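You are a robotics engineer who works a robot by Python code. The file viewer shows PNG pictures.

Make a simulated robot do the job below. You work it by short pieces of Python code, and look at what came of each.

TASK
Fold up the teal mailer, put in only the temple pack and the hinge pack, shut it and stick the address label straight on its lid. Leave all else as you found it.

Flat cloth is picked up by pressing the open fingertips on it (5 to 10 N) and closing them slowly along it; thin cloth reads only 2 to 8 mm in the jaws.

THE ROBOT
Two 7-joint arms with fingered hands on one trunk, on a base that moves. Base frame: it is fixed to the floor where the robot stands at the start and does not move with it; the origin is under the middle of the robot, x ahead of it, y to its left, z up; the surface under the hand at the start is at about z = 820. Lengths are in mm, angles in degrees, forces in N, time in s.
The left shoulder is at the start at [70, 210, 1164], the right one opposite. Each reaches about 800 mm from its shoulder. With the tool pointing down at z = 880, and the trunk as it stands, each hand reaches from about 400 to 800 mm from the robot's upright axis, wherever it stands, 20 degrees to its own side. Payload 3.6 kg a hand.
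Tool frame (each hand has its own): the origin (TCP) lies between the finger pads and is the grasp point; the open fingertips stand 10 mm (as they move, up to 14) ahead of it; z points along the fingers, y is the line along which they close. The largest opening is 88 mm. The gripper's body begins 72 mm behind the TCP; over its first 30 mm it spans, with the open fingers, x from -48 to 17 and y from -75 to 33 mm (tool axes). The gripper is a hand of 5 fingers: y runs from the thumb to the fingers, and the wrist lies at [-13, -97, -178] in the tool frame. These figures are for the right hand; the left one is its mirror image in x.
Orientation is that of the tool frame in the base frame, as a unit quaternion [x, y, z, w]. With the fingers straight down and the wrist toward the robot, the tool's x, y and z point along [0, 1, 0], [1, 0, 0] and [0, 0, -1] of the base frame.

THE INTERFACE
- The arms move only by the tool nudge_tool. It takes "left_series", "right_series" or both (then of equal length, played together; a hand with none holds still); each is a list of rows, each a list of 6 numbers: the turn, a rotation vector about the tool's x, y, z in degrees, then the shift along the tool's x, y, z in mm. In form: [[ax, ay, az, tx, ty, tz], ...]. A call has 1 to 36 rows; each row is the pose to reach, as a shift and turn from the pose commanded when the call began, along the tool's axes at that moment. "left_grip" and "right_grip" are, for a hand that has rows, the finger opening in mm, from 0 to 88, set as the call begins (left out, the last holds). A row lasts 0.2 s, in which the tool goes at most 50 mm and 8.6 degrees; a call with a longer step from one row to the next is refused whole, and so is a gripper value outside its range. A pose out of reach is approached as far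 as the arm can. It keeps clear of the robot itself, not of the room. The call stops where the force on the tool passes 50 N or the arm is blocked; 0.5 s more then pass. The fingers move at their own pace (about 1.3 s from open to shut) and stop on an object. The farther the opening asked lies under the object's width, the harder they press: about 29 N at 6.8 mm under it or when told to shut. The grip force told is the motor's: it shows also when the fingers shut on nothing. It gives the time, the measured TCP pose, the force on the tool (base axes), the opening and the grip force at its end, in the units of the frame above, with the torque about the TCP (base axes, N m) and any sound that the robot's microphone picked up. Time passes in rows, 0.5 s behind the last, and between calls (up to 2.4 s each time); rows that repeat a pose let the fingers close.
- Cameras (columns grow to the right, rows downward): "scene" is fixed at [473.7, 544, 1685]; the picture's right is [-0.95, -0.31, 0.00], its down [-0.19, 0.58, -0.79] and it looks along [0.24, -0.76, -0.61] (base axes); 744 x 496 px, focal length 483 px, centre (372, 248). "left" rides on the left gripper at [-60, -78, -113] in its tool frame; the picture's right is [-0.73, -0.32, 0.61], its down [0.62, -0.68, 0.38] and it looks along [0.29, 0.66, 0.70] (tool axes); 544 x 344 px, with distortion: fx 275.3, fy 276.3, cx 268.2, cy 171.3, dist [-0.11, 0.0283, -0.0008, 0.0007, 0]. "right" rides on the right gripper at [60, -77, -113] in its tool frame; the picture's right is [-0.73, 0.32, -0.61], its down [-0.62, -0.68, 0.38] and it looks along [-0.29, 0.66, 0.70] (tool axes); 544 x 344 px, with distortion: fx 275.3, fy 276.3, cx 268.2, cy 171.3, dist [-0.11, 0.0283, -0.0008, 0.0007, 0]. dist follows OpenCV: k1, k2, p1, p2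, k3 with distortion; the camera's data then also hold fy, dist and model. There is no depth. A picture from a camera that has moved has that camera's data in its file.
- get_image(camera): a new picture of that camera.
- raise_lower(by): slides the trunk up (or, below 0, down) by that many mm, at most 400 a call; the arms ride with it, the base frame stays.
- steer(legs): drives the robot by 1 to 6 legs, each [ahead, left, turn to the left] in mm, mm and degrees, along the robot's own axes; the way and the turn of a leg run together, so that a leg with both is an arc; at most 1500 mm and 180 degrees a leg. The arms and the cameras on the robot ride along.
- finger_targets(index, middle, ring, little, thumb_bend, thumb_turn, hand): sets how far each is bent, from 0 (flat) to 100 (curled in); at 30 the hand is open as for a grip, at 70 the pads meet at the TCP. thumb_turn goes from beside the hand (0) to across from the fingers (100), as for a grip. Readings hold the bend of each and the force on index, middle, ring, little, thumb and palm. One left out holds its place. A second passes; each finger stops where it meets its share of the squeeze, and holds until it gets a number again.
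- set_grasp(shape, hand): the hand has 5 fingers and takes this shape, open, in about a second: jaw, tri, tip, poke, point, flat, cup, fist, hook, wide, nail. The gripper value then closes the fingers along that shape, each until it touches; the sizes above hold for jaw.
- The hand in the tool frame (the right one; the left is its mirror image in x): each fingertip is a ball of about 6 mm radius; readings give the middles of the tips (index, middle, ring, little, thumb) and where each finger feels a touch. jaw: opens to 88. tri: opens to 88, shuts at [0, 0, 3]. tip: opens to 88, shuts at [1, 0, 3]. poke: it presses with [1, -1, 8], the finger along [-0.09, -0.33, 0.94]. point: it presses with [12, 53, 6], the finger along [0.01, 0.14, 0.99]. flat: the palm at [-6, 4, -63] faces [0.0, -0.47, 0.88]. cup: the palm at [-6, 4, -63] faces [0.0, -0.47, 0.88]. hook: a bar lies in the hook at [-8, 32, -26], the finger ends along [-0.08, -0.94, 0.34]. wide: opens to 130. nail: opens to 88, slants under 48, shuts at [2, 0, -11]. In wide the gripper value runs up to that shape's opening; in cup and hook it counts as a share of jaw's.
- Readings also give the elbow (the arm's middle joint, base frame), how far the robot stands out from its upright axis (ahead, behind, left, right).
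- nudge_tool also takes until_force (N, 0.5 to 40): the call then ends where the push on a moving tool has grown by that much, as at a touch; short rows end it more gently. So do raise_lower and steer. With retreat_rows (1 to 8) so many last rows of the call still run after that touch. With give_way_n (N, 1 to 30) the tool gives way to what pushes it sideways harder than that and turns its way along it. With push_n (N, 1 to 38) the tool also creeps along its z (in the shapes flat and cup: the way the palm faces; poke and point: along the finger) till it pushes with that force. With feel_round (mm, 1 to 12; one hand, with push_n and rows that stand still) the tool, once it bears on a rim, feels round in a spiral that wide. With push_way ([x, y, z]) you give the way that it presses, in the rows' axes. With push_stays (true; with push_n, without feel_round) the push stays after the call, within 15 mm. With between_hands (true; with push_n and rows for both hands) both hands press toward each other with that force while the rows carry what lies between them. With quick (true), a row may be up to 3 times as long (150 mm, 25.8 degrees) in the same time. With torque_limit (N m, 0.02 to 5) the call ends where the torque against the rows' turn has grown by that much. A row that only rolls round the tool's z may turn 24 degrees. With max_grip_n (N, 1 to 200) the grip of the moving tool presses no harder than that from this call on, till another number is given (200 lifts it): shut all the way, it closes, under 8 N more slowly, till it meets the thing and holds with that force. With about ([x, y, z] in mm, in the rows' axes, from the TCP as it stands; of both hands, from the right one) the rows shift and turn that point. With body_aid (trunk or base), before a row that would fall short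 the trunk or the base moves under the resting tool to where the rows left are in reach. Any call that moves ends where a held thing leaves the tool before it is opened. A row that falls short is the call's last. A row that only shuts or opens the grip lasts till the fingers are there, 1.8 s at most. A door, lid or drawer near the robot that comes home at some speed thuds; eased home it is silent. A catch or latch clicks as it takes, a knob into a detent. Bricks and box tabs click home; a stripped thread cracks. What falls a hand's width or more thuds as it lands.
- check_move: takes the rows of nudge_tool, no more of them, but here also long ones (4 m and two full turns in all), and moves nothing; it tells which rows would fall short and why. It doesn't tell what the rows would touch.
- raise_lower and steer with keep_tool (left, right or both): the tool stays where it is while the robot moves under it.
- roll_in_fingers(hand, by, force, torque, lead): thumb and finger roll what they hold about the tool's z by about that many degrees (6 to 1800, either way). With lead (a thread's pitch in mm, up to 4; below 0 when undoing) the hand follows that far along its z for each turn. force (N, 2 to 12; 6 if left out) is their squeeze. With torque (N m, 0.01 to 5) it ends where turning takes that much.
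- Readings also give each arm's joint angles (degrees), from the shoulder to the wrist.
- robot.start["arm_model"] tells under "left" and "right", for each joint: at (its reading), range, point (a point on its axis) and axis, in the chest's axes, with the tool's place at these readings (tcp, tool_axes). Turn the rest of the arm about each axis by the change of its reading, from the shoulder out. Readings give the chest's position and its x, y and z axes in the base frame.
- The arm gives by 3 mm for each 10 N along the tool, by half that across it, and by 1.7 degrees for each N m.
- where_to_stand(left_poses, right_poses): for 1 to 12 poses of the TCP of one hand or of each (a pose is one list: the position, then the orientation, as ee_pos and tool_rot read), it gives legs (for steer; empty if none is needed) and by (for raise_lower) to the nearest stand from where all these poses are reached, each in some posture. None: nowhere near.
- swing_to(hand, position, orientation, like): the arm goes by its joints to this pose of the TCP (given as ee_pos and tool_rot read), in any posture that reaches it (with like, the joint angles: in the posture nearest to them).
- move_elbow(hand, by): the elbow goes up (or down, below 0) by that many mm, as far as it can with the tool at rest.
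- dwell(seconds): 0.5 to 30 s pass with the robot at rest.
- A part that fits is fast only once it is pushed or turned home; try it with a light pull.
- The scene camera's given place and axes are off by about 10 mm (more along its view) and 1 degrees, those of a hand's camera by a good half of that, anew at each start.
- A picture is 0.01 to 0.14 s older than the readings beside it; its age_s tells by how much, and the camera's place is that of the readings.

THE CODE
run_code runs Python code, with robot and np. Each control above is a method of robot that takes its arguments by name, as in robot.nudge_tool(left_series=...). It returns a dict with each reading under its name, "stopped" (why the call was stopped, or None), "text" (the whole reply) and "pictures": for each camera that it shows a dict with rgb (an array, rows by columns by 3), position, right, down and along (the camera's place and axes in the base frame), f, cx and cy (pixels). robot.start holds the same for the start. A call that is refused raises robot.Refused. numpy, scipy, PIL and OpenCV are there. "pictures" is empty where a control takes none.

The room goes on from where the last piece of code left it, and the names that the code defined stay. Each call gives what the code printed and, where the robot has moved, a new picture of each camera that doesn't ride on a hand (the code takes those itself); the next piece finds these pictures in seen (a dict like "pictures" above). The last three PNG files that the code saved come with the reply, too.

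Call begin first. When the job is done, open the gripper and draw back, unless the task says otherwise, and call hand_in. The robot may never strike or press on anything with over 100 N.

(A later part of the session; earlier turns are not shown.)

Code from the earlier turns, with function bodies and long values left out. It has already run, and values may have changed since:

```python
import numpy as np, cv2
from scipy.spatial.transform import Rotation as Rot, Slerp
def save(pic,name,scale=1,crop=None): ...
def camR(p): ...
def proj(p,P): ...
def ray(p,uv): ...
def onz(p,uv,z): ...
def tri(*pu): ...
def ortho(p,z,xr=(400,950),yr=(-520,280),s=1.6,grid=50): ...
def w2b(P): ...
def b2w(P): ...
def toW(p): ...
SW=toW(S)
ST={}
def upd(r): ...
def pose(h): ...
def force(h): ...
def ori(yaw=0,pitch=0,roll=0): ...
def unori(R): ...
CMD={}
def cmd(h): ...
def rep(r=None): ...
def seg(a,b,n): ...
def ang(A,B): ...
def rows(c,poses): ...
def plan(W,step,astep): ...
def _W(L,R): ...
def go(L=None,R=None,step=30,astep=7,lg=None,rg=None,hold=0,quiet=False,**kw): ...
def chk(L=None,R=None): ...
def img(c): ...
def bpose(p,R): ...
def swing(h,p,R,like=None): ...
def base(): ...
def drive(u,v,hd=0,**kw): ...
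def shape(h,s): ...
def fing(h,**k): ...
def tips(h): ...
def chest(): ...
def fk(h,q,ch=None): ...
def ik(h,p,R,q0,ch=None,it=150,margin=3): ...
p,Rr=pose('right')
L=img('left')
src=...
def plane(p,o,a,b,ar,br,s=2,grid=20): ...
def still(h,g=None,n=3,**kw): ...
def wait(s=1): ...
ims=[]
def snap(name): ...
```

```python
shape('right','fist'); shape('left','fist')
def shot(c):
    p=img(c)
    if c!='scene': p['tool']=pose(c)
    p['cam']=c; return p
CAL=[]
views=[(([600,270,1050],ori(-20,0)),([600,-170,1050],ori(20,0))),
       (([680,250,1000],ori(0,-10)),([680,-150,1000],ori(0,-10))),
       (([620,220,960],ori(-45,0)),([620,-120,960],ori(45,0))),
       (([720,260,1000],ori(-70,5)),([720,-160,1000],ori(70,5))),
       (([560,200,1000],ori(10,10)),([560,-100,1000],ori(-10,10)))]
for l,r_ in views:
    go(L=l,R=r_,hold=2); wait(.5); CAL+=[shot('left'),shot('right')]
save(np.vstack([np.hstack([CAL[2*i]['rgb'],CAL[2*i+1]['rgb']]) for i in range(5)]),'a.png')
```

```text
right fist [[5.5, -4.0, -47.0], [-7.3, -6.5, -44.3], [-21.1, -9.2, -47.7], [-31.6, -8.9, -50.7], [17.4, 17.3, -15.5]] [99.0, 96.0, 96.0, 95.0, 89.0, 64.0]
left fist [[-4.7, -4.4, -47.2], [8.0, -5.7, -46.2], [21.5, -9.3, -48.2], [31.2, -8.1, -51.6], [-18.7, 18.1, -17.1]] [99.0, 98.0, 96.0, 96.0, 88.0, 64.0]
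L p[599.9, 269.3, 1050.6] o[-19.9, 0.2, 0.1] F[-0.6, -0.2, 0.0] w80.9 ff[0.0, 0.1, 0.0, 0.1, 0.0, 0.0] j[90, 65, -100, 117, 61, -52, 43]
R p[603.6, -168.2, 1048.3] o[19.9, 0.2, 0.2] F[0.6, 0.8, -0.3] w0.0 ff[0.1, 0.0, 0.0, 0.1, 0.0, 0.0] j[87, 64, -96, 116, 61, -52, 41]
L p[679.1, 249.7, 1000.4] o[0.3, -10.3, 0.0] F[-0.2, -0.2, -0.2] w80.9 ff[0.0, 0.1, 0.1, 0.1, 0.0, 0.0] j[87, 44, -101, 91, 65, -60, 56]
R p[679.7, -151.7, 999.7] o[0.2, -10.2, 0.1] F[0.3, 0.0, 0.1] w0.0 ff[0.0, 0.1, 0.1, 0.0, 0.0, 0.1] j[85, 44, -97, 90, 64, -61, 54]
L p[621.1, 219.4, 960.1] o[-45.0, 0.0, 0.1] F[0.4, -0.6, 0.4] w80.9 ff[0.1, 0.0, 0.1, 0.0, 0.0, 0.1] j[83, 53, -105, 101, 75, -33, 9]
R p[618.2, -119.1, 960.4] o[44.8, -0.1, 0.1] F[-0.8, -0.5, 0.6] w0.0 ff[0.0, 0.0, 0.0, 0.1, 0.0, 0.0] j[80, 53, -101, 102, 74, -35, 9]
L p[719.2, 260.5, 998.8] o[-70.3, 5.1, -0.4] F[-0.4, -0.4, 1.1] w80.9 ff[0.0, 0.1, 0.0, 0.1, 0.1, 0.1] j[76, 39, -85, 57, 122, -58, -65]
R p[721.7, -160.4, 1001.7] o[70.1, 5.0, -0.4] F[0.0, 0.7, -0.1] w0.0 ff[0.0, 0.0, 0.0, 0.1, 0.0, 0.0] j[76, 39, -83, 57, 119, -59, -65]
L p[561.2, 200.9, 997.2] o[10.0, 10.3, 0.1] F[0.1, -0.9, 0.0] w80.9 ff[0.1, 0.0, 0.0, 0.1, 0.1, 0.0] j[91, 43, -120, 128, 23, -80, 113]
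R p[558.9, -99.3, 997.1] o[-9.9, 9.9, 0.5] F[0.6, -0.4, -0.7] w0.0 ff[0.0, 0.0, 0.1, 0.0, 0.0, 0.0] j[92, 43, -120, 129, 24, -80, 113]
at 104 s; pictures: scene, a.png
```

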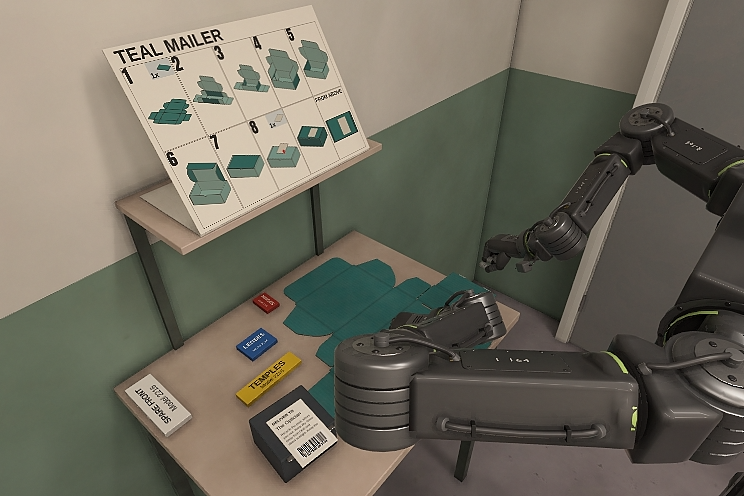

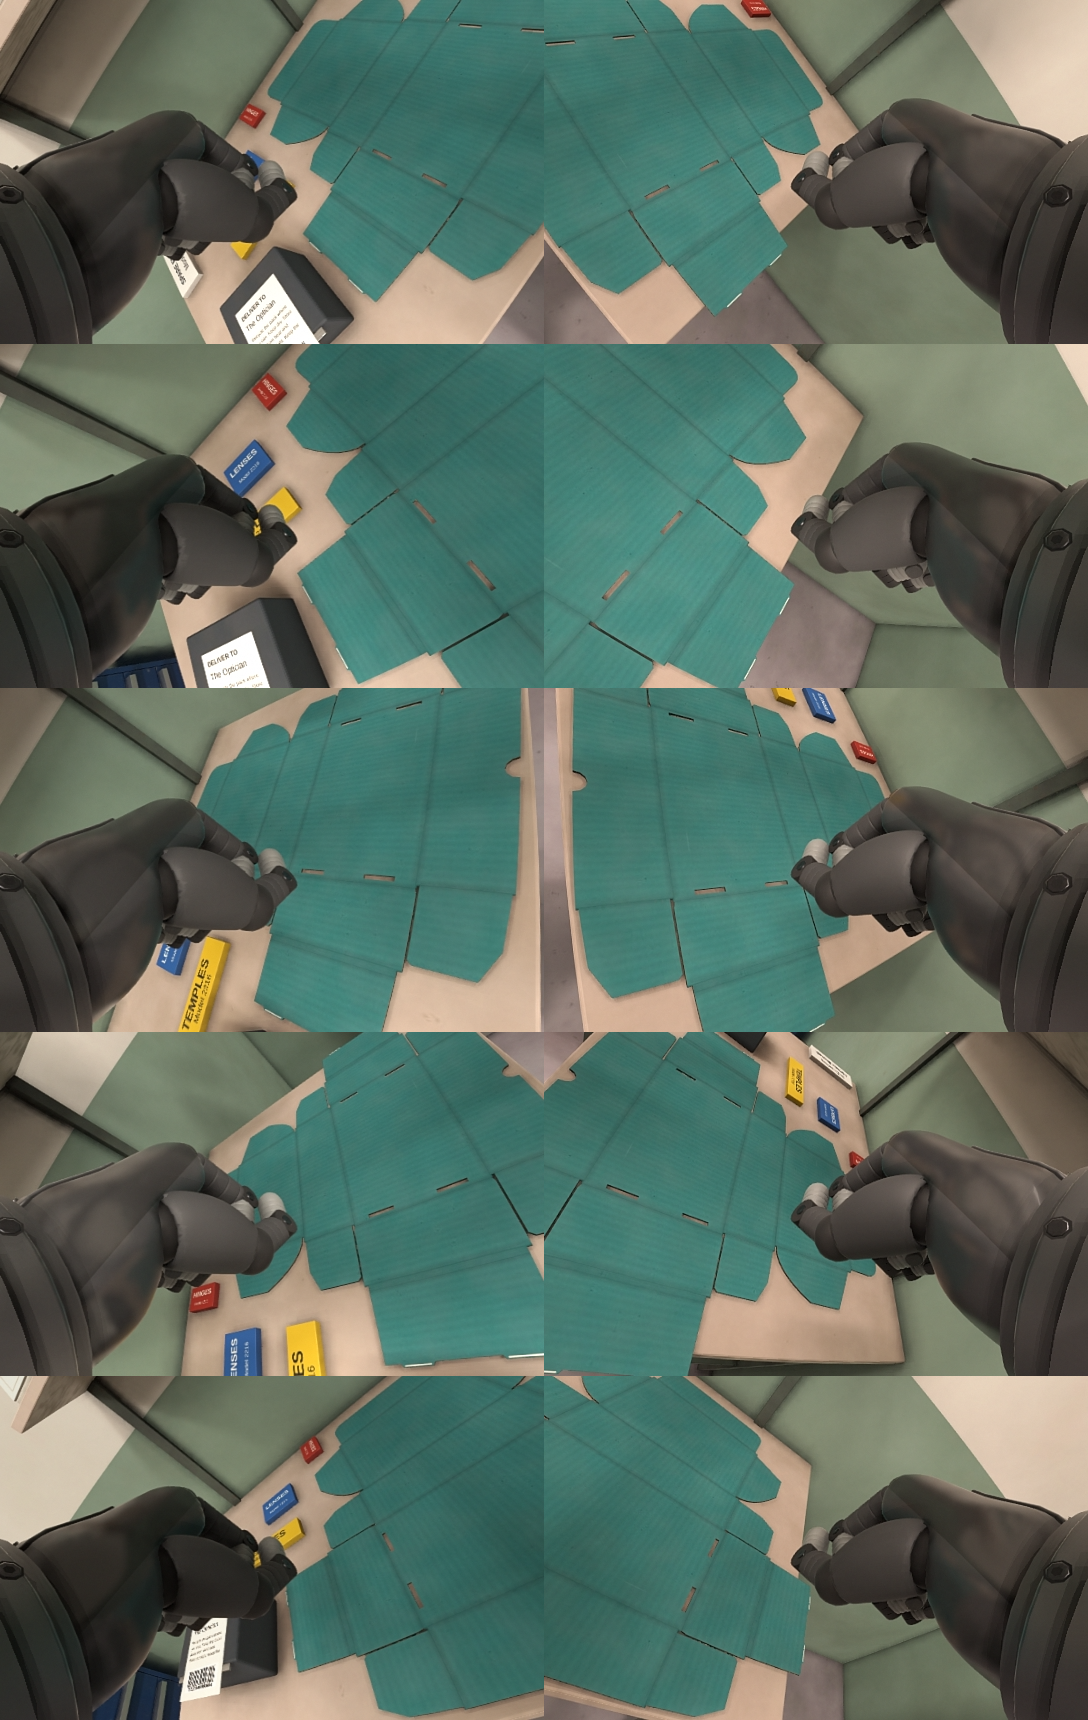

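```python
from scipy.optimize import least_squares
def teal(rgb):
    a=rgb.astype(np.float32); return np.clip(((a[...,1]-a[...,0])/(a[...,1]+a[...,0]+10)-0.02)/0.25,0,1)
def patch(p,c,half,z=822,s=2):
    g=np.arange(-half,half+.01,1/s); X,Y=np.meshgrid(c[0]+g,c[1]+g,indexing='ij')
    uv=proj(p,np.stack([X,Y,np.full_like(X,z)],-1)).astype(np.float32)
    H,Wd=p['rgb'].shape[:2]
    ok=(uv[...,0]>0)&(uv[...,0]<Wd-1)&(uv[...,1]>0)&(uv[...,1]<H-1)
    return cv2.remap(p['teal'],uv[...,0],uv[...,1],cv2.INTER_LINEAR),ok
SW['cam']='scene'; allv=CAL+[SW]
for p in allv: p['teal']=teal(p['rgb'])
FP=np.array([[703,162],[624,163],[700,-62],[621,-63],[531,236],[530,-134],[590,240],[587,-138],[738,236],[735,-138],[812,162],[808,-63],[928,219],[924,-124],[952,152],[947,-58],[1015,146],[1012,-52],[517,52],[597,321],[793,233],[790,-135]],float)
obs=[]
for j,c in enumerate(FP):
    T,ok=patch(SW,c,20)
    for i,p in enumerate(allv):
        I,ok=patch(p,c,36)
        res=cv2.matchTemplate(I,T,cv2.TM_CCOEFF_NORMED); _,mx,_,loc=cv2.minMaxLoc(res)
        if not ok[loc[1]+10:loc[1]+71,loc[0]+10:loc[0]+71].all(): continue
        if mx<(0.62 if j<4 else 0.9) or min(loc)<1 or max(loc)>=res.shape[0]-1: continue
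        d=np.array([loc[1],loc[0]])/2-16
        obs.append((i,j,proj(p,np.r_[c+d,822]),d,mx))
print(len(obs))
def corr(p,x):
    q=dict(p); M=camR(p); q['position']=p['position']+M.T@x[:3]
    M2=Rot.from_rotvec(x[3:6],degrees=True).as_matrix().T@M; q['right'],q['down'],q['along']=M2; return q
ci={'left':0,'right':1,'scene':2}
def res(x):
    P=x[19:].reshape(-1,2); cs=[corr(p,x[6*ci[p['cam']]:][:6]) for p in allv]
    e=[(onz(cs[i],uv,x[18])[0,:2]-P[j]) for i,j,uv,d,mx in obs]
    pr=np.r_[x[:3]/5,x[3:6]/.6,x[6:9]/5,x[9:12]/.6,x[12:15]/10,x[15:18]/1.,(x[18]-822)/10]
    return np.r_[np.ravel(e),pr*1.0]
x0=np.r_[np.zeros(18),822,FP.ravel()]
s=least_squares(res,x0,loss='soft_l1',f_scale=1.0); x=s.x
print(x[:18].reshape(3,6).round(2),x[18]); e=res(x)[:2*len(obs)].reshape(-1,2); print(np.median(np.abs(e)),np.abs(e).max(),np.median(np.abs(res(x0)[:2*len(obs)])))
for i in range(len(allv)):
    m=[k for k,o in enumerate(obs) if o[0]==i]; print(i,len(m),e[m].mean(0).round(1),e[m].std(0).round(1))
CC={c:x[6*i:6*i+6].copy() for c,i in ci.items()}; ZB=x[18]
```

```text
143
[[ 1.2   1.75 -3.95 -0.08 -0.58  0.44]
 [-2.8   6.89 -6.13  0.07  0.26  0.33]
 [ 3.06  2.24  7.89  0.15  0.27 -0.08]] 819.0175267480539
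0.3542353688139457 7.910277097520066 5.49999999967514
0 15 [ 0.3 -0.3] [0.3 0.3]
1 15 [-0.1 -0.4] [2.2 0.6]
2 9 [-0.7 -0.3] [0.3 0.4]
3 9 [ 1.  -0.8] [0.3 0.3]
4 11 [-0.3  0.1] [0.7 0.4]
5 14 [0.4 0. ] [0.5 0.5]
6 14 [0.1 0.4] [0.5 1. ]
7 14 [-0.2 -0. ] [0.6 0.8]
8 10 [0.2 0.8] [0.3 0.3]
9 10 [-0.   0.7] [0.2 0.3]
10 22 [-0.  0.] [0.3 0.2]
at 104 s; pictures: none, as the robot has not moved
```

```python
def shot(c):
    p=corr(img(c),CC[c]); p['cam']=c
    if c!='scene': p['tool']=pose(c)
    return p
CV=[corr(p,CC[p['cam']]) for p in allv]
def merged(views,z,xr,yr,s):
    xs=np.arange(xr[1],xr[0],-1/s);ys=np.arange(yr[1],yr[0],-1/s)
    X,Y=np.meshgrid(xs,ys,indexing='ij');P=np.stack([X,Y,np.full_like(X,z)],-1)
    acc=np.zeros(X.shape+(3,));W=np.zeros(X.shape)
    for p in views:
        uv=proj(p,P).astype(np.float32);H,Wd=p['rgb'].shape[:2]
        d=P-p['position'];dist=np.linalg.norm(d,axis=-1)
        ok=(uv[...,0]>1)&(uv[...,0]<Wd-2)&(uv[...,1]>1)&(uv[...,1]<H-2)&((d@p['along'])/dist>.6)
        if p['cam']=='left': ok&=~((uv[...,0]<302)&(uv[...,1]>100))
        if p['cam']=='right': ok&=~((uv[...,0]>242)&(uv[...,1]>92))
        w=ok*(p['f']/dist)**6
        acc+=cv2.remap(p['rgb'],uv[...,0],uv[...,1],cv2.INTER_CUBIC)*w[...,None];W+=w
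    return (acc/np.maximum(W,1e-12)[...,None]).astype(np.uint8)
M=merged(CV,ZB,(490,1070),(-250,350),2)
def gridw(im,xr,yr,s,grid=50):
    ov=im.copy();im=im.copy()
    for x in range(int(np.ceil(xr[0]/grid))*grid,xr[1],grid):
        v=int(round((xr[1]-x)*s));cv2.line(ov,(0,v),(im.shape[1],v),(255,255,0),1);[cv2.putText(q,str(x),(2,v-2),0,.45,(255,0,0),1) for q in(im,ov)]
    for y in range(int(np.ceil(yr[0]/grid))*grid,yr[1],grid):
        u=int(round((yr[1]-y)*s));cv2.line(ov,(u,0),(u,im.shape[0]),(255,255,0),1);[cv2.putText(q,str(y),(u+2,12),0,.45,(255,0,0),1) for q in(im,ov)]
    return cv2.addWeighted(im,.8,ov,.2,0)
save(gridw(M,(490,1070),(-250,350),2),'a.png')
```

```text
at 104 s; pictures: a.png
```

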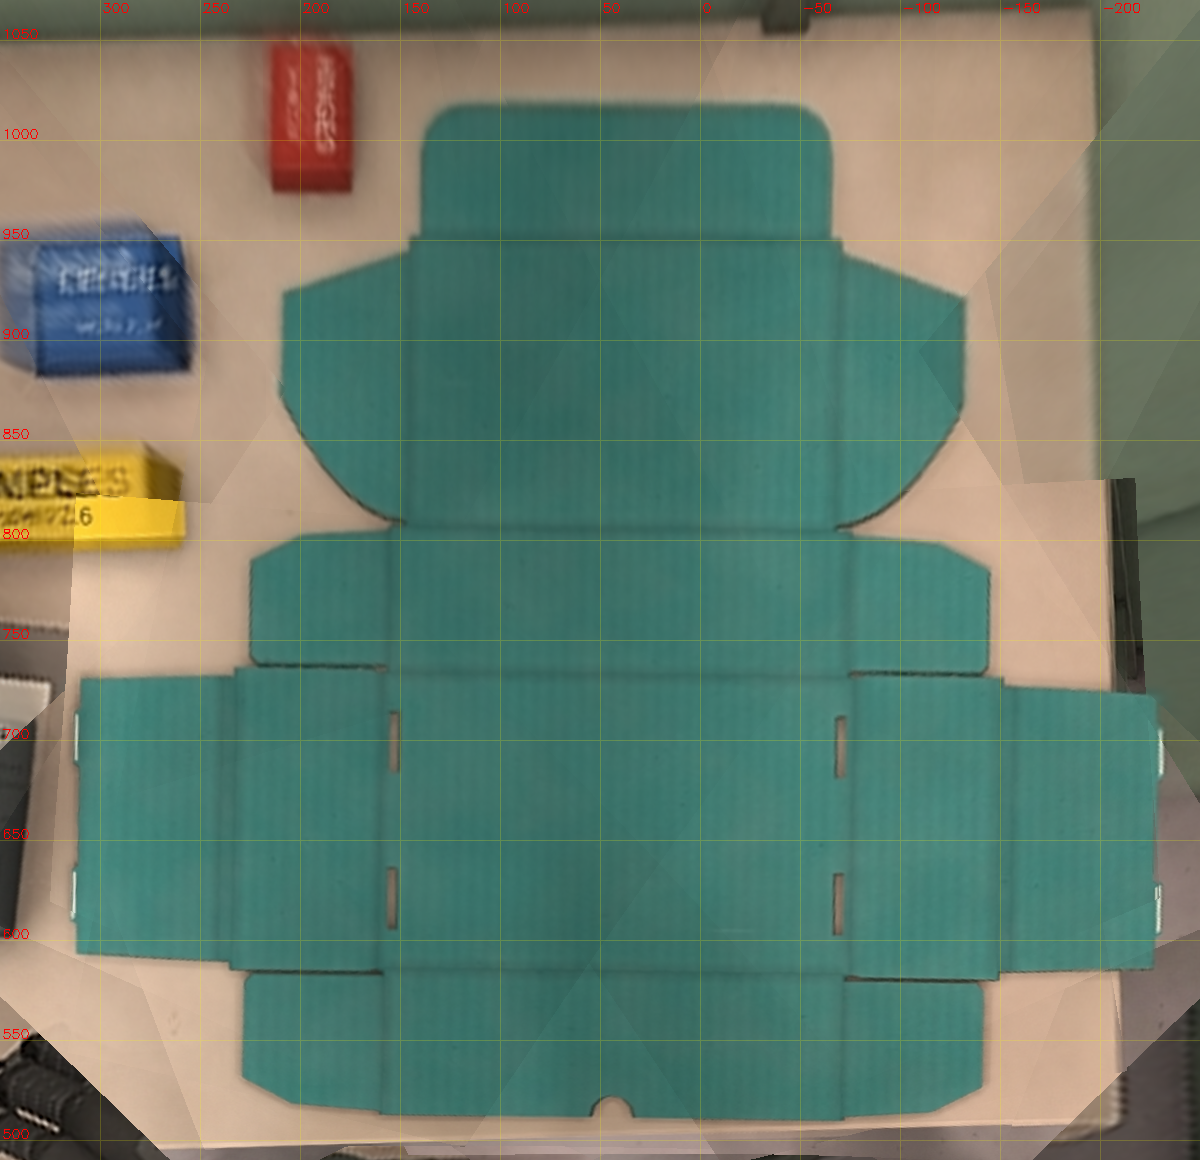

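```python
go(L=([600,250,1000],ori(-40,5)),R=([560,-170,1000],ori(20,15)))
shape('left','jaw'); shape('right','flat')
drive(20,40,0)
print(ST['chest position'],ST['stands out'])
chk(L=[([672,70,900],ori(-75,0)),([672,70,828],ori(-75,0)),([640,70,828],ori(-75,0))])
chk(R=[([400,-70,900],ori(20,25)),([400,-50,790],ori(20,25)),([500,-20,860],ori(20,25))])
```

```text
L p[600.3, 250.0, 1001.9] o[-40.0, 5.2, -0.0] F[0.1, 0.9, -0.4] w80.9 ff[0.0, 0.1, 0.1, 0.0, 0.0, 0.0] j[105, 59, -130, 111, 66, -21, 27]
R p[561.5, -170.7, 1002.3] o[20.0, 14.7, -0.4] F[-0.3, 0.7, 0.6] w0.0 ff[0.1, 0.0, 0.0, 0.0, 0.0, 0.1] j[97, 70, -127, 128, 13, -36, 80]
left jaw [[-6.3, 46.3, 2.9], [9.0, 45.6, 4.7], [23.1, 42.8, 1.7], [37.0, 41.6, -13.1], [-2.3, -46.5, 1.6]] [32.0, 33.0, 36.0, 40.0, 14.0, 98.0]
right flat [[9.9, 78.3, -18.1], [-8.8, 83.1, -10.2], [-26.2, 76.8, -15.3], [-47.4, 55.6, -23.1], [36.6, 46.5, -40.6]] [3.0, 5.0, 6.0, 15.0, 34.0, 11.0]
L p[533.3, 237.5, 1002.0] o[-40.1, 5.2, -0.0] F[-0.4, -0.6, 0.1] w80.9 ff[0.0, 0.0, 0.0, 0.1, 0.0, 0.0] j[105, 59, -130, 111, 65, -21, 28]
R p[494.0, -182.8, 1001.4] o[20.1, 14.6, -0.1] F[0.4, -0.2, 0.0] w0.0 ff[0.0, 0.1, 0.1, 0.0, 0.0, 0.0] j[97, 70, -127, 128, 12, -36, 80]
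base (array([22.00032564, 34.42449233]), -0.6000000000000014)
[39.5, 26.9, 1283.6] [578.0, 267.0, 539.0, 565.0]
left hand would fall short: row 1, 2, 3 (row 1: the arm is stretched; short by 4.0 mm and 0.0 degrees; the last pose is in reach with the trunk moved by -150.0 mm; with body_aid the robot looks for a place from which the rows are in reach)
left fingertips at the last pose, as now bent (base frame): [[602.0, -243.0, 824.0], [615.0, -248.0, 824.0], [629.0, -250.0, 827.0], [642.0, -250.0, 844.0], [622.0, -147.0, 826.0]]
every row is in reach
right fingertips at the last pose, as now bent (base frame): [[515.0, -217.0, 912.0], [523.0, -236.0, 912.0], [514.0, -255.0, 913.0], [492.0, -271.0, 914.0], [479.0, -190.0, 916.0]]
at 111 s; pictures: scene
```

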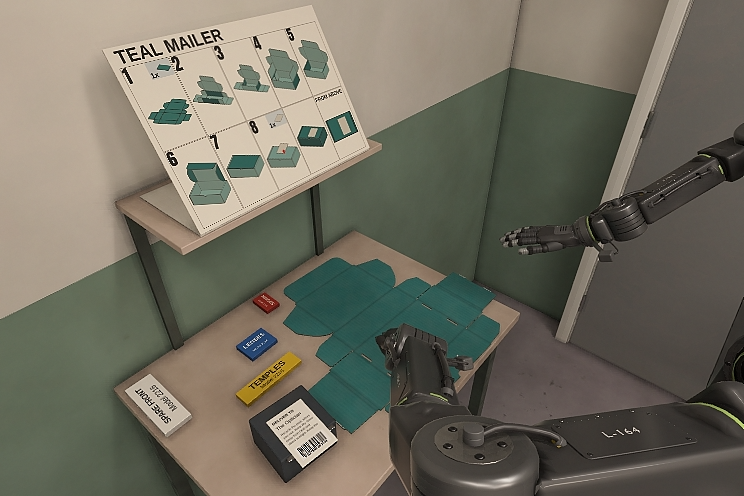

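```python
r=upd(robot.raise_lower(by=-110,keep_tool='both')); CMD.clear(); rep(r)
drive(65,40,0)
go(L=([672,70,900],ori(-75,0)),R=([470,-150,960],ori(20,20)))
go(L=([672,70,842],ori(-75,0)),hold=1)
print(tips('left').round(1))
r=go(L=([672,70,815],ori(-75,0)),step=2,until_force=3)
print(tips('left').round(1))
```

```text
L p[533.3, 237.1, 1002.3] o[-40.1, 5.2, -0.0] F[-1.0, -0.3, -0.3] w80.9 ff[0.1, 0.0, 0.0, 0.1, 0.1, 0.0] j[121, 62, -128, 115, 88, -33, 14]
R p[495.2, -182.4, 1002.7] o[20.0, 14.7, -0.2] F[-0.5, -0.0, 0.1] w0.0 ff[0.0, 0.0, 0.0, 0.0, 0.0, 0.0] j[119, 75, -127, 134, 44, -42, 59]
L p[578.0, 248.0, 1000.3] o[-39.5, 5.0, -0.1] F[0.1, 0.6, 1.0] w80.9 ff[0.1, 0.1, 0.0, 0.0, 0.0, 0.1] j[121, 62, -128, 115, 88, -33, 14]
R p[542.5, -172.3, 1000.9] o[20.5, 14.5, -0.2] F[0.3, 0.3, -1.1] w0.0 ff[0.1, 0.1, 0.1, 0.0, 0.0, 0.0] j[119, 75, -127, 134, 44, -42, 60]
base (array([63.26642744, 46.22952691]), 0.5)
L p[636.1, 138.2, 939.5] o[-61.8, 2.1, 0.4] F[0.8, -0.4, -0.4] w80.9 ff[0.0, 0.1, 0.1, 0.0, 0.1, 0.0] j[98, 38, -112, 89, 109, -34, -21]
R p[499.1, -157.4, 977.0] o[20.5, 17.8, 0.1] F[0.3, 1.5, -0.8] w0.0 ff[0.0, 0.0, 0.1, 0.0, 0.0, 0.1] j[111, 80, -127, 144, 26, -45, 70]
L p[669.4, 67.0, 842.3] o[-75.1, -0.3, -0.0] F[1.0, 0.3, -0.1] w80.9 ff[0.1, 0.0, 0.0, 0.1, 0.0, 0.0] j[80, 18, -102, 59, 118, -43, -49]
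R p[498.9, -157.8, 977.0] o[20.4, 17.8, 0.2] F[0.1, 1.1, -0.6] w0.0 ff[0.0, 0.1, 0.0, 0.1, 0.1, 0.0] j[112, 80, -127, 144, 27, -45, 70]
[[677.2  19.  838.7]
 [690.6  20.9 838.3]
 [704.2  24.2 841.1]
 [716.9  29.6 859.2]
 [656.1 115.5 841.3]]
STOP: stopped in row 7 (left hand): the force on the tool changed by as much as was asked; the commanded pose now lies on the row's line, as far along as the tool got
L p[671.5, 69.1, 832.0] o[-75.1, 0.2, 0.2] F[-0.9, 0.0, 1.0] w80.8 ff[0.0, 1.0, 0.0, 0.0, 0.0, 0.0] j[78, 17, -102, 56, 119, -42, -52]
R p[499.2, -157.9, 976.6] o[20.4, 17.8, 0.2] F[0.7, 0.4, -0.4] w0.0 ff[0.1, 0.0, 0.0, 0.0, 0.1, 0.1] j[111, 80, -127, 143, 25, -45, 71]
[[679.2  21.  828.9]
 [692.7  23.  828.5]
 [706.3  26.3 831.4]
 [718.8  31.9 849.5]
 [658.1 117.6 830.5]]
at 124 s; pictures: scene
```

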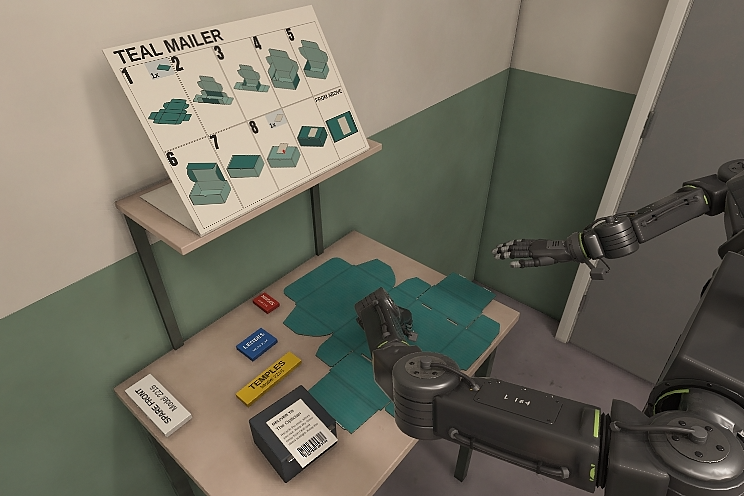

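```python
def res2(x): return np.r_[res(x),(x[18]-822.5)*10]
s=least_squares(res2,x,loss='soft_l1',f_scale=1.0); x=s.x
print(x[:18].reshape(3,6).round(2),x[18]); e=res(x)[:2*len(obs)].reshape(-1,2); print(np.median(np.abs(e)))
CC={c:x[6*i:6*i+6].copy() for c,i in ci.items()}; ZB=x[18]; print(x[19:27].reshape(-1,2).mean(0))
_go=go
class Short(Exception): pass
def go(L=None,R=None,tol=7,**kw):
    W=_W(L,R); tgt={h:o[-1] for h,o in plan(W,1e4,170).items()}
    r=_go(L=L,R=R,**kw)
    if r['stopped'] and not('until_force' in kw and 'as much as was asked' in r['stopped']): raise Short(r['stopped'])
    if not r['stopped'] and 'push_n' not in kw and 'give_way_n' not in kw:
        for h in W:
            p,T=pose(h); d=np.linalg.norm(p-tgt[h][0]); a=ang(T,tgt[h][1])
            if d>tol+0.3*np.linalg.norm(force(h)) or a>4:
                for k in W: CMD.pop(k,None)
                raise Short(f'{h} off by {d:.1f} mm {a:.1f} deg')
    return r
r=still('left',n=8,push_n=10); rep(r); print(tips('left').round(1))
```

```text
[[-0.7   0.63 -5.66 -0.02 -0.6   0.46]
 [-0.8   5.27 -8.2   0.05  0.27  0.36]
 [ 2.51  0.17  6.87  0.18  0.29 -0.06]] 822.4715818198433
0.35426954937241817
[659.94885175  39.79175   ]
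L p[671.4, 69.4, 830.8] o[-74.8, 0.9, 0.4] F[-0.8, 2.5, 9.5] w80.4 ff[0.1, 9.5, 0.0, 0.0, 0.2, 0.0] j[77, 17, -102, 56, 119, -42, -53]
R p[499.0, -158.0, 977.4] o[20.4, 18.1, 0.1] F[-0.3, -0.1, -0.3] w0.0 ff[0.0, 0.1, 0.0, 0.1, 0.0, 0.0] j[111, 80, -127, 143, 25, -45, 71]
[[679.4  21.4 828.2]
 [692.8  23.3 827.9]
 [706.4  26.8 830.8]
 [718.8  32.6 849. ]
 [657.9 117.8 828.7]]
at 128 s; pictures: scene
```

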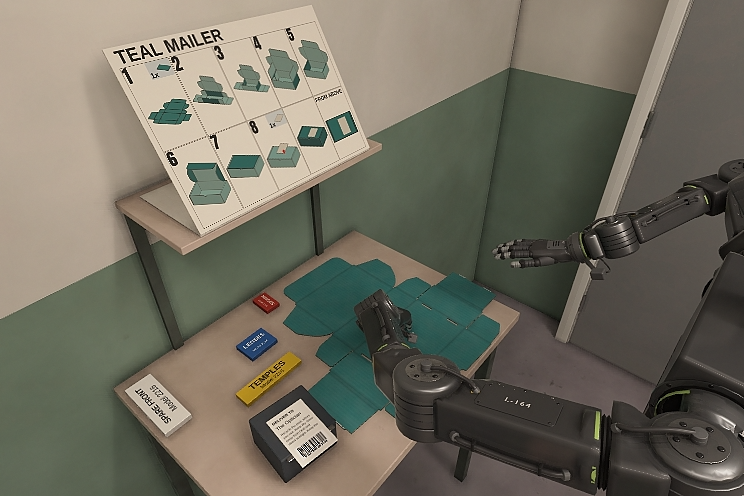

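```python
p,T=cmd('left')
go(L=(p,ori(-75,1.6)),hold=4,push_n=10)
p,T=cmd('left')
go(L=(p+[-35,0,0],ori(-75,1.6)),step=4,hold=2,push_n=10,push_stays=True)
S=shot('scene');R=shot('right')
save(ortho(S,ZB,(420,1100),(-300,500),1.4),'a.png')
```

```text
L p[671.2, 69.3, 830.6] o[-74.7, 1.4, -0.1] F[-2.6, 1.9, 8.4] w80.9 ff[0.0, 8.0, 0.1, 0.1, 1.0, 0.0] j[77, 17, -101, 56, 120, -42, -53]
R p[499.0, -158.0, 977.5] o[20.4, 18.1, 0.1] F[0.2, 0.4, 1.0] w0.0 ff[0.0, 0.0, 0.1, 0.0, 0.0, 0.1] j[111, 80, -127, 143, 25, -45, 71]
L p[638.4, 69.9, 831.5] o[-74.9, 1.3, -0.0] F[2.5, -0.5, 9.9] w76.9 ff[0.1, 8.0, 0.1, 0.1, 1.9, 0.1] j[79, 23, -105, 70, 115, -36, -44]
R p[498.7, -158.1, 978.3] o[20.2, 17.9, 0.1] F[-0.3, 0.4, 0.0] w0.0 ff[0.0, 0.1, 0.0, 0.0, 0.0, 0.0] j[111, 80, -127, 143, 25, -45, 71]
at 135 s; pictures: scene, a.png
```

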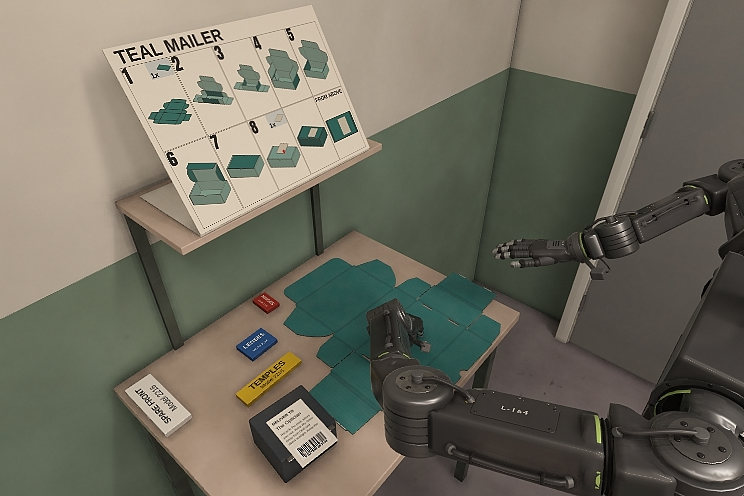

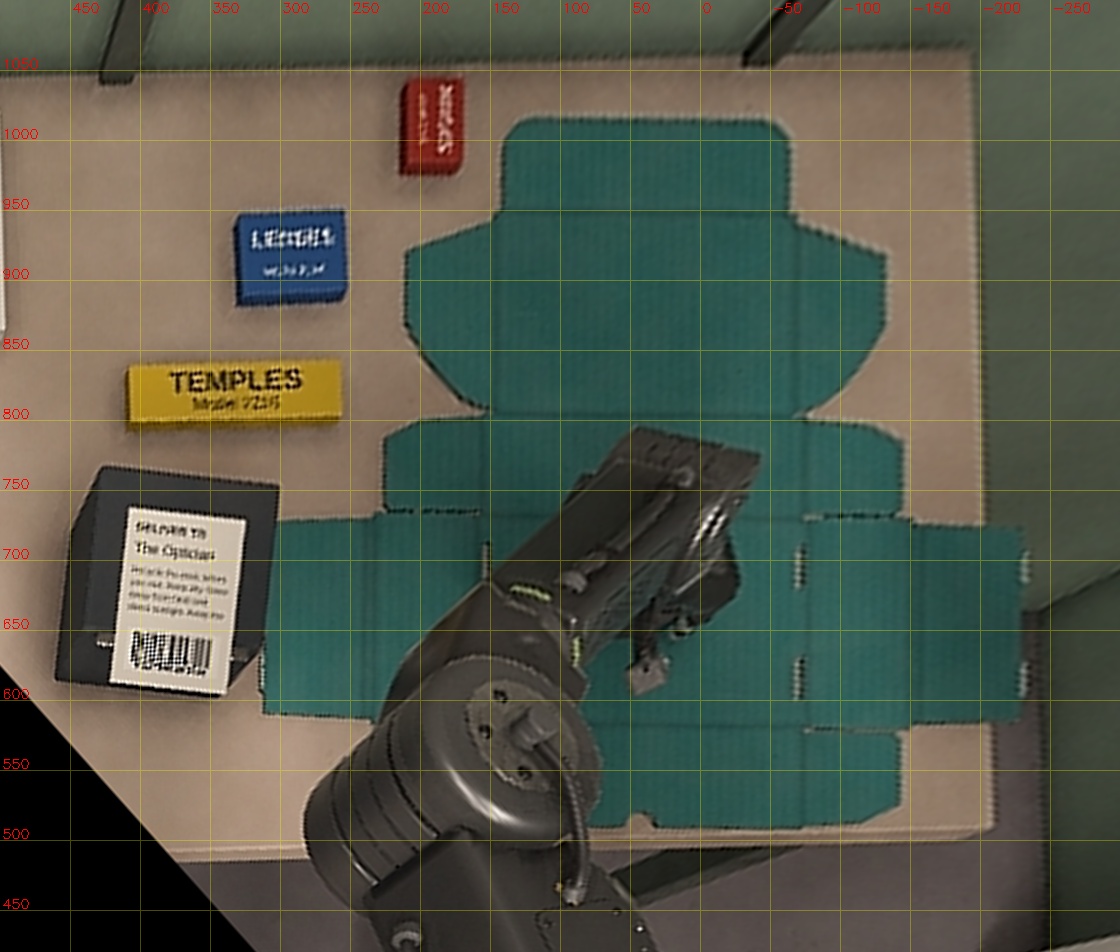

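```python
print(ST['left_fingertips']); 
p,T=cmd('left')
r=go(L=(p+[0,0,12],T))
go(L=([690,70,838],ori(-75,1.6)),hold=2)
r=go(L=([690,70,820],ori(-75,1.6)),step=2,until_force=3)
r=still('left',n=5,push_n=15); rep(r)
for i in range(4):
    p,T=cmd('left'); r=go(L=(p+[-5,0,0],ori(-75,1.6)),step=2.5,push_n=15,quiet=True); print(pose('left')[0].round(1),force('left').round(1),ST['left_finger forces'],ST['left_fingertips'][1],ST['left_fingertips'][4])
print(r['text'])
S=shot('scene')
save(ortho(S,ZB,(420,1100),(-300,500),1.4),'a.png')
```

```text
[[-4.9, 48.4, 3.3], [8.5, 49.4, 3.7], [22.6, 50.3, 0.9], [36.2, 48.2, -17.2], [-1.0, -47.1, 1.6]]
L p[635.7, 70.9, 836.9] o[-75.3, 0.8, -0.3] F[-1.0, 0.5, -0.7] w86.7 ff[0.0, 0.1, 0.1, 0.0, 0.0, 0.1] j[80, 23, -105, 71, 114, -37, -43]
R p[498.8, -158.0, 978.5] o[20.2, 18.1, 0.1] F[0.3, -0.2, 0.4] w0.0 ff[0.0, 0.0, 0.1, 0.1, 0.0, 0.0] j[111, 80, -127, 144, 25, -45, 71]
L p[687.9, 68.0, 839.2] o[-75.3, 1.4, -0.2] F[-0.1, 0.1, -0.6] w86.7 ff[0.1, 0.0, 0.0, 0.0, 0.0, 0.0] j[76, 14, -96, 49, 119, -47, -57]
R p[498.8, -157.8, 978.4] o[20.3, 17.8, 0.2] F[1.2, -0.7, -0.4] w0.0 ff[0.0, 0.0, 0.0, 0.0, 0.1, 0.0] j[111, 80, -127, 144, 25, -45, 71]
STOP: stopped in row 7 (left hand): the force on the tool changed by as much as was asked; the commanded pose now lies on the row's line, as far along as the tool got
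L p[691.3, 68.8, 832.7] o[-74.7, 1.7, 0.0] F[-0.8, 0.1, 1.0] w82.2 ff[0.0, 0.0, 0.1, 0.0, 1.1, 0.0] j[75, 13, -96, 46, 119, -47, -58]
R p[499.0, -158.1, 978.1] o[20.3, 17.9, 0.1] F[-0.2, 0.2, -0.6] w0.0 ff[0.1, 0.1, 0.1, 0.1, 0.0, 0.1] j[111, 80, -127, 143, 25, -45, 71]
L p[693.1, 69.3, 830.6] o[-74.5, 2.0, 0.4] F[-3.0, 1.6, 17.0] w80.7 ff[0.1, 8.8, 0.0, 0.0, 8.1, 0.1] j[74, 13, -95, 45, 119, -47, -59]
R p[497.7, -157.6, 978.1] o[20.4, 18.1, 0.1] F[0.2, -0.5, 0.8] w0.0 ff[0.0, 0.0, 0.0, 0.0, 0.1, 0.1] j[111, 79, -127, 143, 25, -45, 71]
[688.5  70.9 830. ] [ 1.7  2.6 14.8] [0.1, 5.8, 0.0, 0.1, 8.7, 0.1] [10.7, 52.0, 2.9] [2.2, -49.9, -0.3]
[686.   70.2 829.3] [ 6.5  0.2 15.3] [0.0, 7.7, 0.0, 0.0, 7.9, 0.0] [7.5, 50.8, 3.2] [2.0, -49.1, 1.5]
[679.8  68.8 830.4] [ 5.8 -0.6 15.7] [0.0, 8.3, 0.1, 0.0, 7.8, 0.0] [9.0, 49.6, 2.7] [-1.9, -48.6, 1.3]
[674.1  69.1 831.6] [ 5.6  0.3 15.1] [0.0, 8.7, 0.0, 0.0, 7.1, 0.0] [10.1, 50.3, 2.4] [0.6, -48.1, 0.1]
time: 147.6
left_ee_pos: [643.9, -211.0, 831.6]
left_tool_rot: [0.997, -0.077, -0.001, 0.014]
left_force: [5.2, -2.0, 15.1]
left_moment: [-0.14, -0.08, -0.09]
left_gripper_width: 79.1
left_finger_force: 0.1
left_shape: jaw
left_bend: [31.0, 30.0, 30.0, 31.0, 38.0, 99.0]
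left_finger forces: [0.0, 8.7, 0.0, 0.0, 7.1, 0.0]
left_fingertips: [[-4.9, 48.4, 3.3], [10.1, 50.3, 2.4], [22.6, 50.3, 0.9], [36.2, 48.2, -17.2], [0.6, -48.1, 0.1]]
left_touch: [-, [8.3, 52.2, 9.8], -, -, [-2.5, -53.0, 7.4]]
left_joint angles: [75.3, 17.5, -97.0, 54.7, 116.9, -44.4, -53.7]
left_elbow: [516.3, 121.5, 1097.0]
right_ee_pos: [391.1, -347.2, 977.6]
right_tool_rot: [0.721, 0.676, 0.107, 0.113]
right_force: [0.3, -0.6, 0.0]
right_moment: [0.01, -0.03, 0.03]
right_gripper_width: 0.0
right_finger_force: 0.0
right_shape: flat
right_bend: [0.0, 0.0, 0.0, 0.0, 70.0, 0.0]
right_finger forces: [0.1, 0.1, 0.1, 0.0, 0.0, 0.0]
right_fingertips: [[10.0, 81.6, -20.2], [-8.8, 88.9, -16.2], [-27.7, 82.4, -20.1], [-45.9, 64.3, -30.4], [34.3, 47.5, -39.4]]
right_joint angles: [111.3, 80.1, -127.6, 143.8, 25.8, -45.3, 71.5]
right_elbow: [7.5, -509.3, 1186.8]
left joints allow a turn about the tool's z of: [20.0, -20.0]
trunk travel left (down, up): [-712.0, 228.0]
robot x, y, heading: [76.5, 16.6, -23.5]
stands out: [666.0, 267.0, 344.0, 577.0]
chest position: [77.9, 12.9, 1176.2]
chest axes: [[0.9157, -0.4018, -0.0015], [0.4018, 0.9157, 0.001], [0.001, -0.0015, 1.0]]
at 148 s; pictures: scene, a.png
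```

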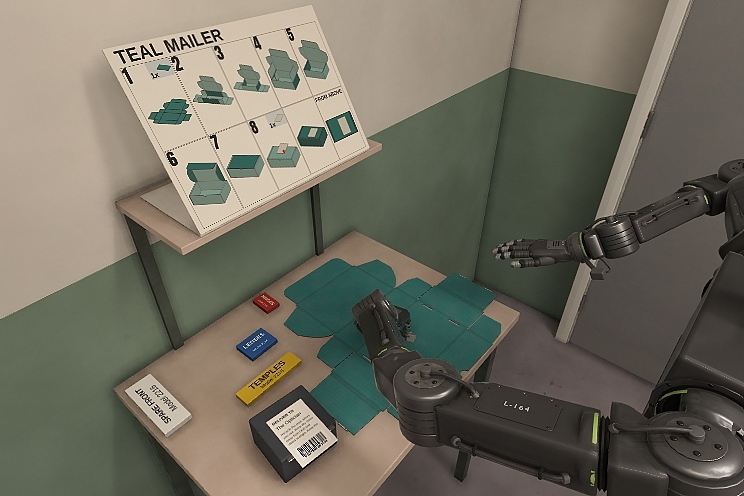

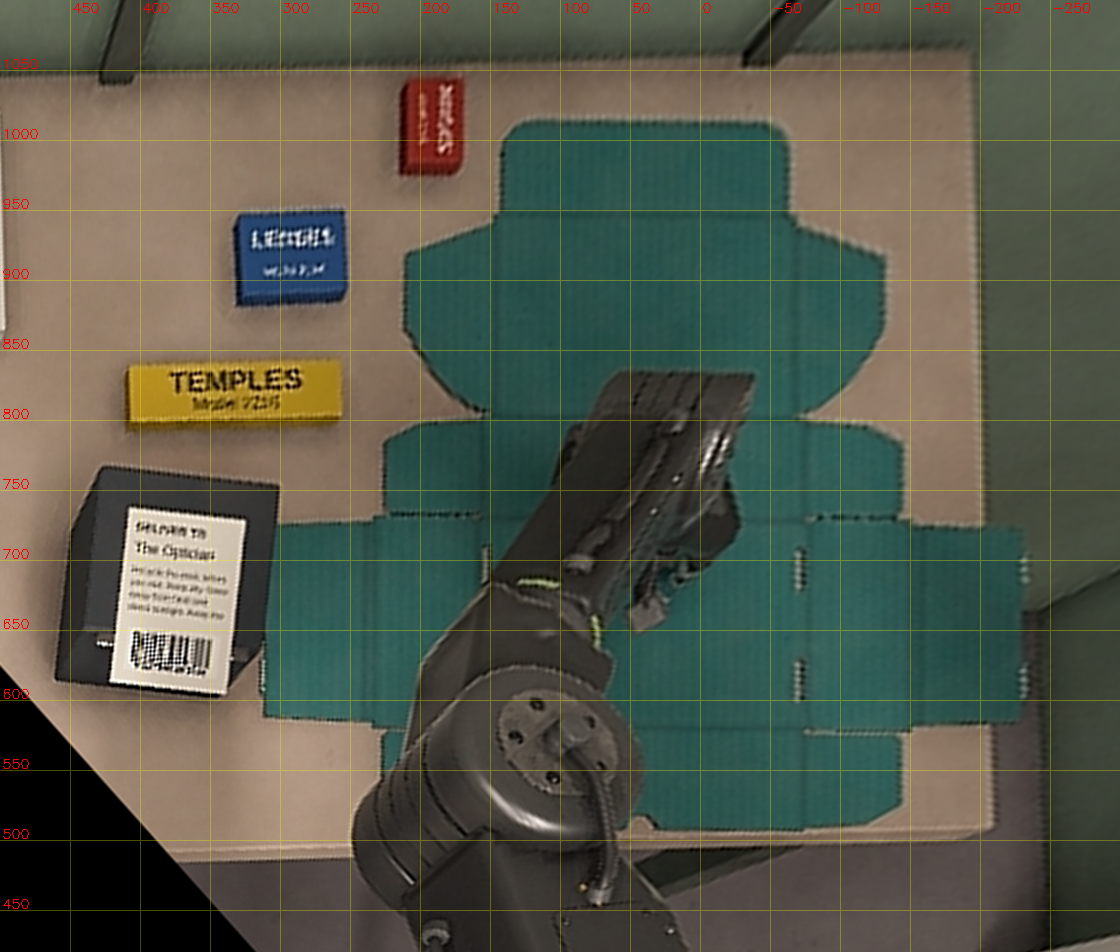

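```python
def touch(h,r):
    for l in r['text'].split('\n'):
        if l.startswith(h+'_touch'): return l
p,T=cmd('left'); go(L=(p+[0,0,25],T),quiet=True)
shape('left','wide'); wait(1); print(ST['left_fingertips'])
go(L=([685,55,828],ori(-75,1.2)),hold=1,quiet=True); print(tips('left').round(1))
r=go(L=([685,55,805],ori(-75,1.2)),step=2,until_force=3)
r=still('left',n=5,push_n=10); rep(r); print(touch('left',r))
for i in range(3):
    p,T=cmd('left'); r=go(L=(p+[-6,0,0],ori(-75,1.2)),step=3,push_n=10,quiet=True); print(pose('left')[0].round(1),force('left').round(1),ST['left_finger forces'],ST['left_fingertips'][1],ST['left_fingertips'][4])
print(touch('left',r))
S=shot('scene')
save(ortho(S,ZB,(420,1100),(-300,500),1.4),'a.png')
```

```text
left wide [[-5.3, 68.9, -9.5], [9.8, 69.8, -10.1], [22.7, 69.0, -12.0], [38.4, 63.1, -29.3], [0.4, -70.1, -12.0]] [14.0, 16.0, 14.0, 3.0, 0.0, 100.0]
[[-4.7, 69.9, -11.9], [9.3, 71.4, -10.9], [22.1, 70.6, -15.3], [37.4, 64.1, -29.1], [0.0, -70.9, -13.2]]
[[695.8 -13.4 842.7]
 [709.7 -11.4 841.8]
 [721.9  -7.3 846.2]
 [735.3   3.1 861.9]
 [665.2 124.1 841. ]]
STOP: stopped in row 10 (left hand): the force on the tool changed by as much as was asked; the commanded pose now lies on the row's line, as far along as the tool got
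L p[684.7, 56.6, 816.6] o[-74.8, 0.8, 0.1] F[-0.2, -0.8, 1.4] w129.4 ff[0.0, 0.1, 0.1, 0.0, 1.5, 0.0] j[73, 12, -94, 46, 115, -46, -56]
R p[499.1, -158.2, 977.1] o[20.4, 17.9, 0.2] F[-0.4, -0.3, -1.0] w0.0 ff[0.0, 0.0, 0.1, 0.0, 0.0, 0.1] j[111, 80, -127, 143, 25, -45, 71]
L p[684.8, 56.0, 814.8] o[-74.7, 1.0, 0.2] F[-1.1, 1.4, 9.9] w129.2 ff[0.3, 3.6, 0.0, 0.1, 5.5, 0.0] j[72, 11, -94, 45, 115, -46, -57]
R p[498.5, -158.0, 977.4] o[20.4, 18.1, 0.1] F[-0.5, -0.3, -0.1] w0.0 ff[0.0, 0.1, 0.1, 0.0, 0.1, 0.0] j[111, 80, -127, 143, 25, -45, 71]
left_touch: [[-4.6, 71.3, -6.6], [7.9, 74.7, -6.2], -, -, [0.2, -70.9, -9.0]]
[680.2  54.7 815.8] [ 4.1 -1.8 10.5] [0.1, 2.6, 0.1, 0.0, 7.2, 0.0] [9.9, 72.6, -12.0] [3.8, -70.4, -12.7]
[674.3  55.8 814.7] [ 5.5 -1.5 10.5] [0.0, 3.8, 0.1, 0.0, 6.3, 0.0] [9.2, 71.4, -11.7] [0.2, -71.2, -13.3]
[667.3  56.2 816.4] [ 4.6  0.3 11.9] [0.0, 4.2, 0.0, 0.0, 7.2, 0.0] [10.8, 71.4, -10.6] [0.2, -71.2, -13.3]
left_touch: [-, [8.8, 73.8, -4.8], -, -, [0.8, -70.4, -9.3]]
at 161 s; pictures: scene, a.png
```

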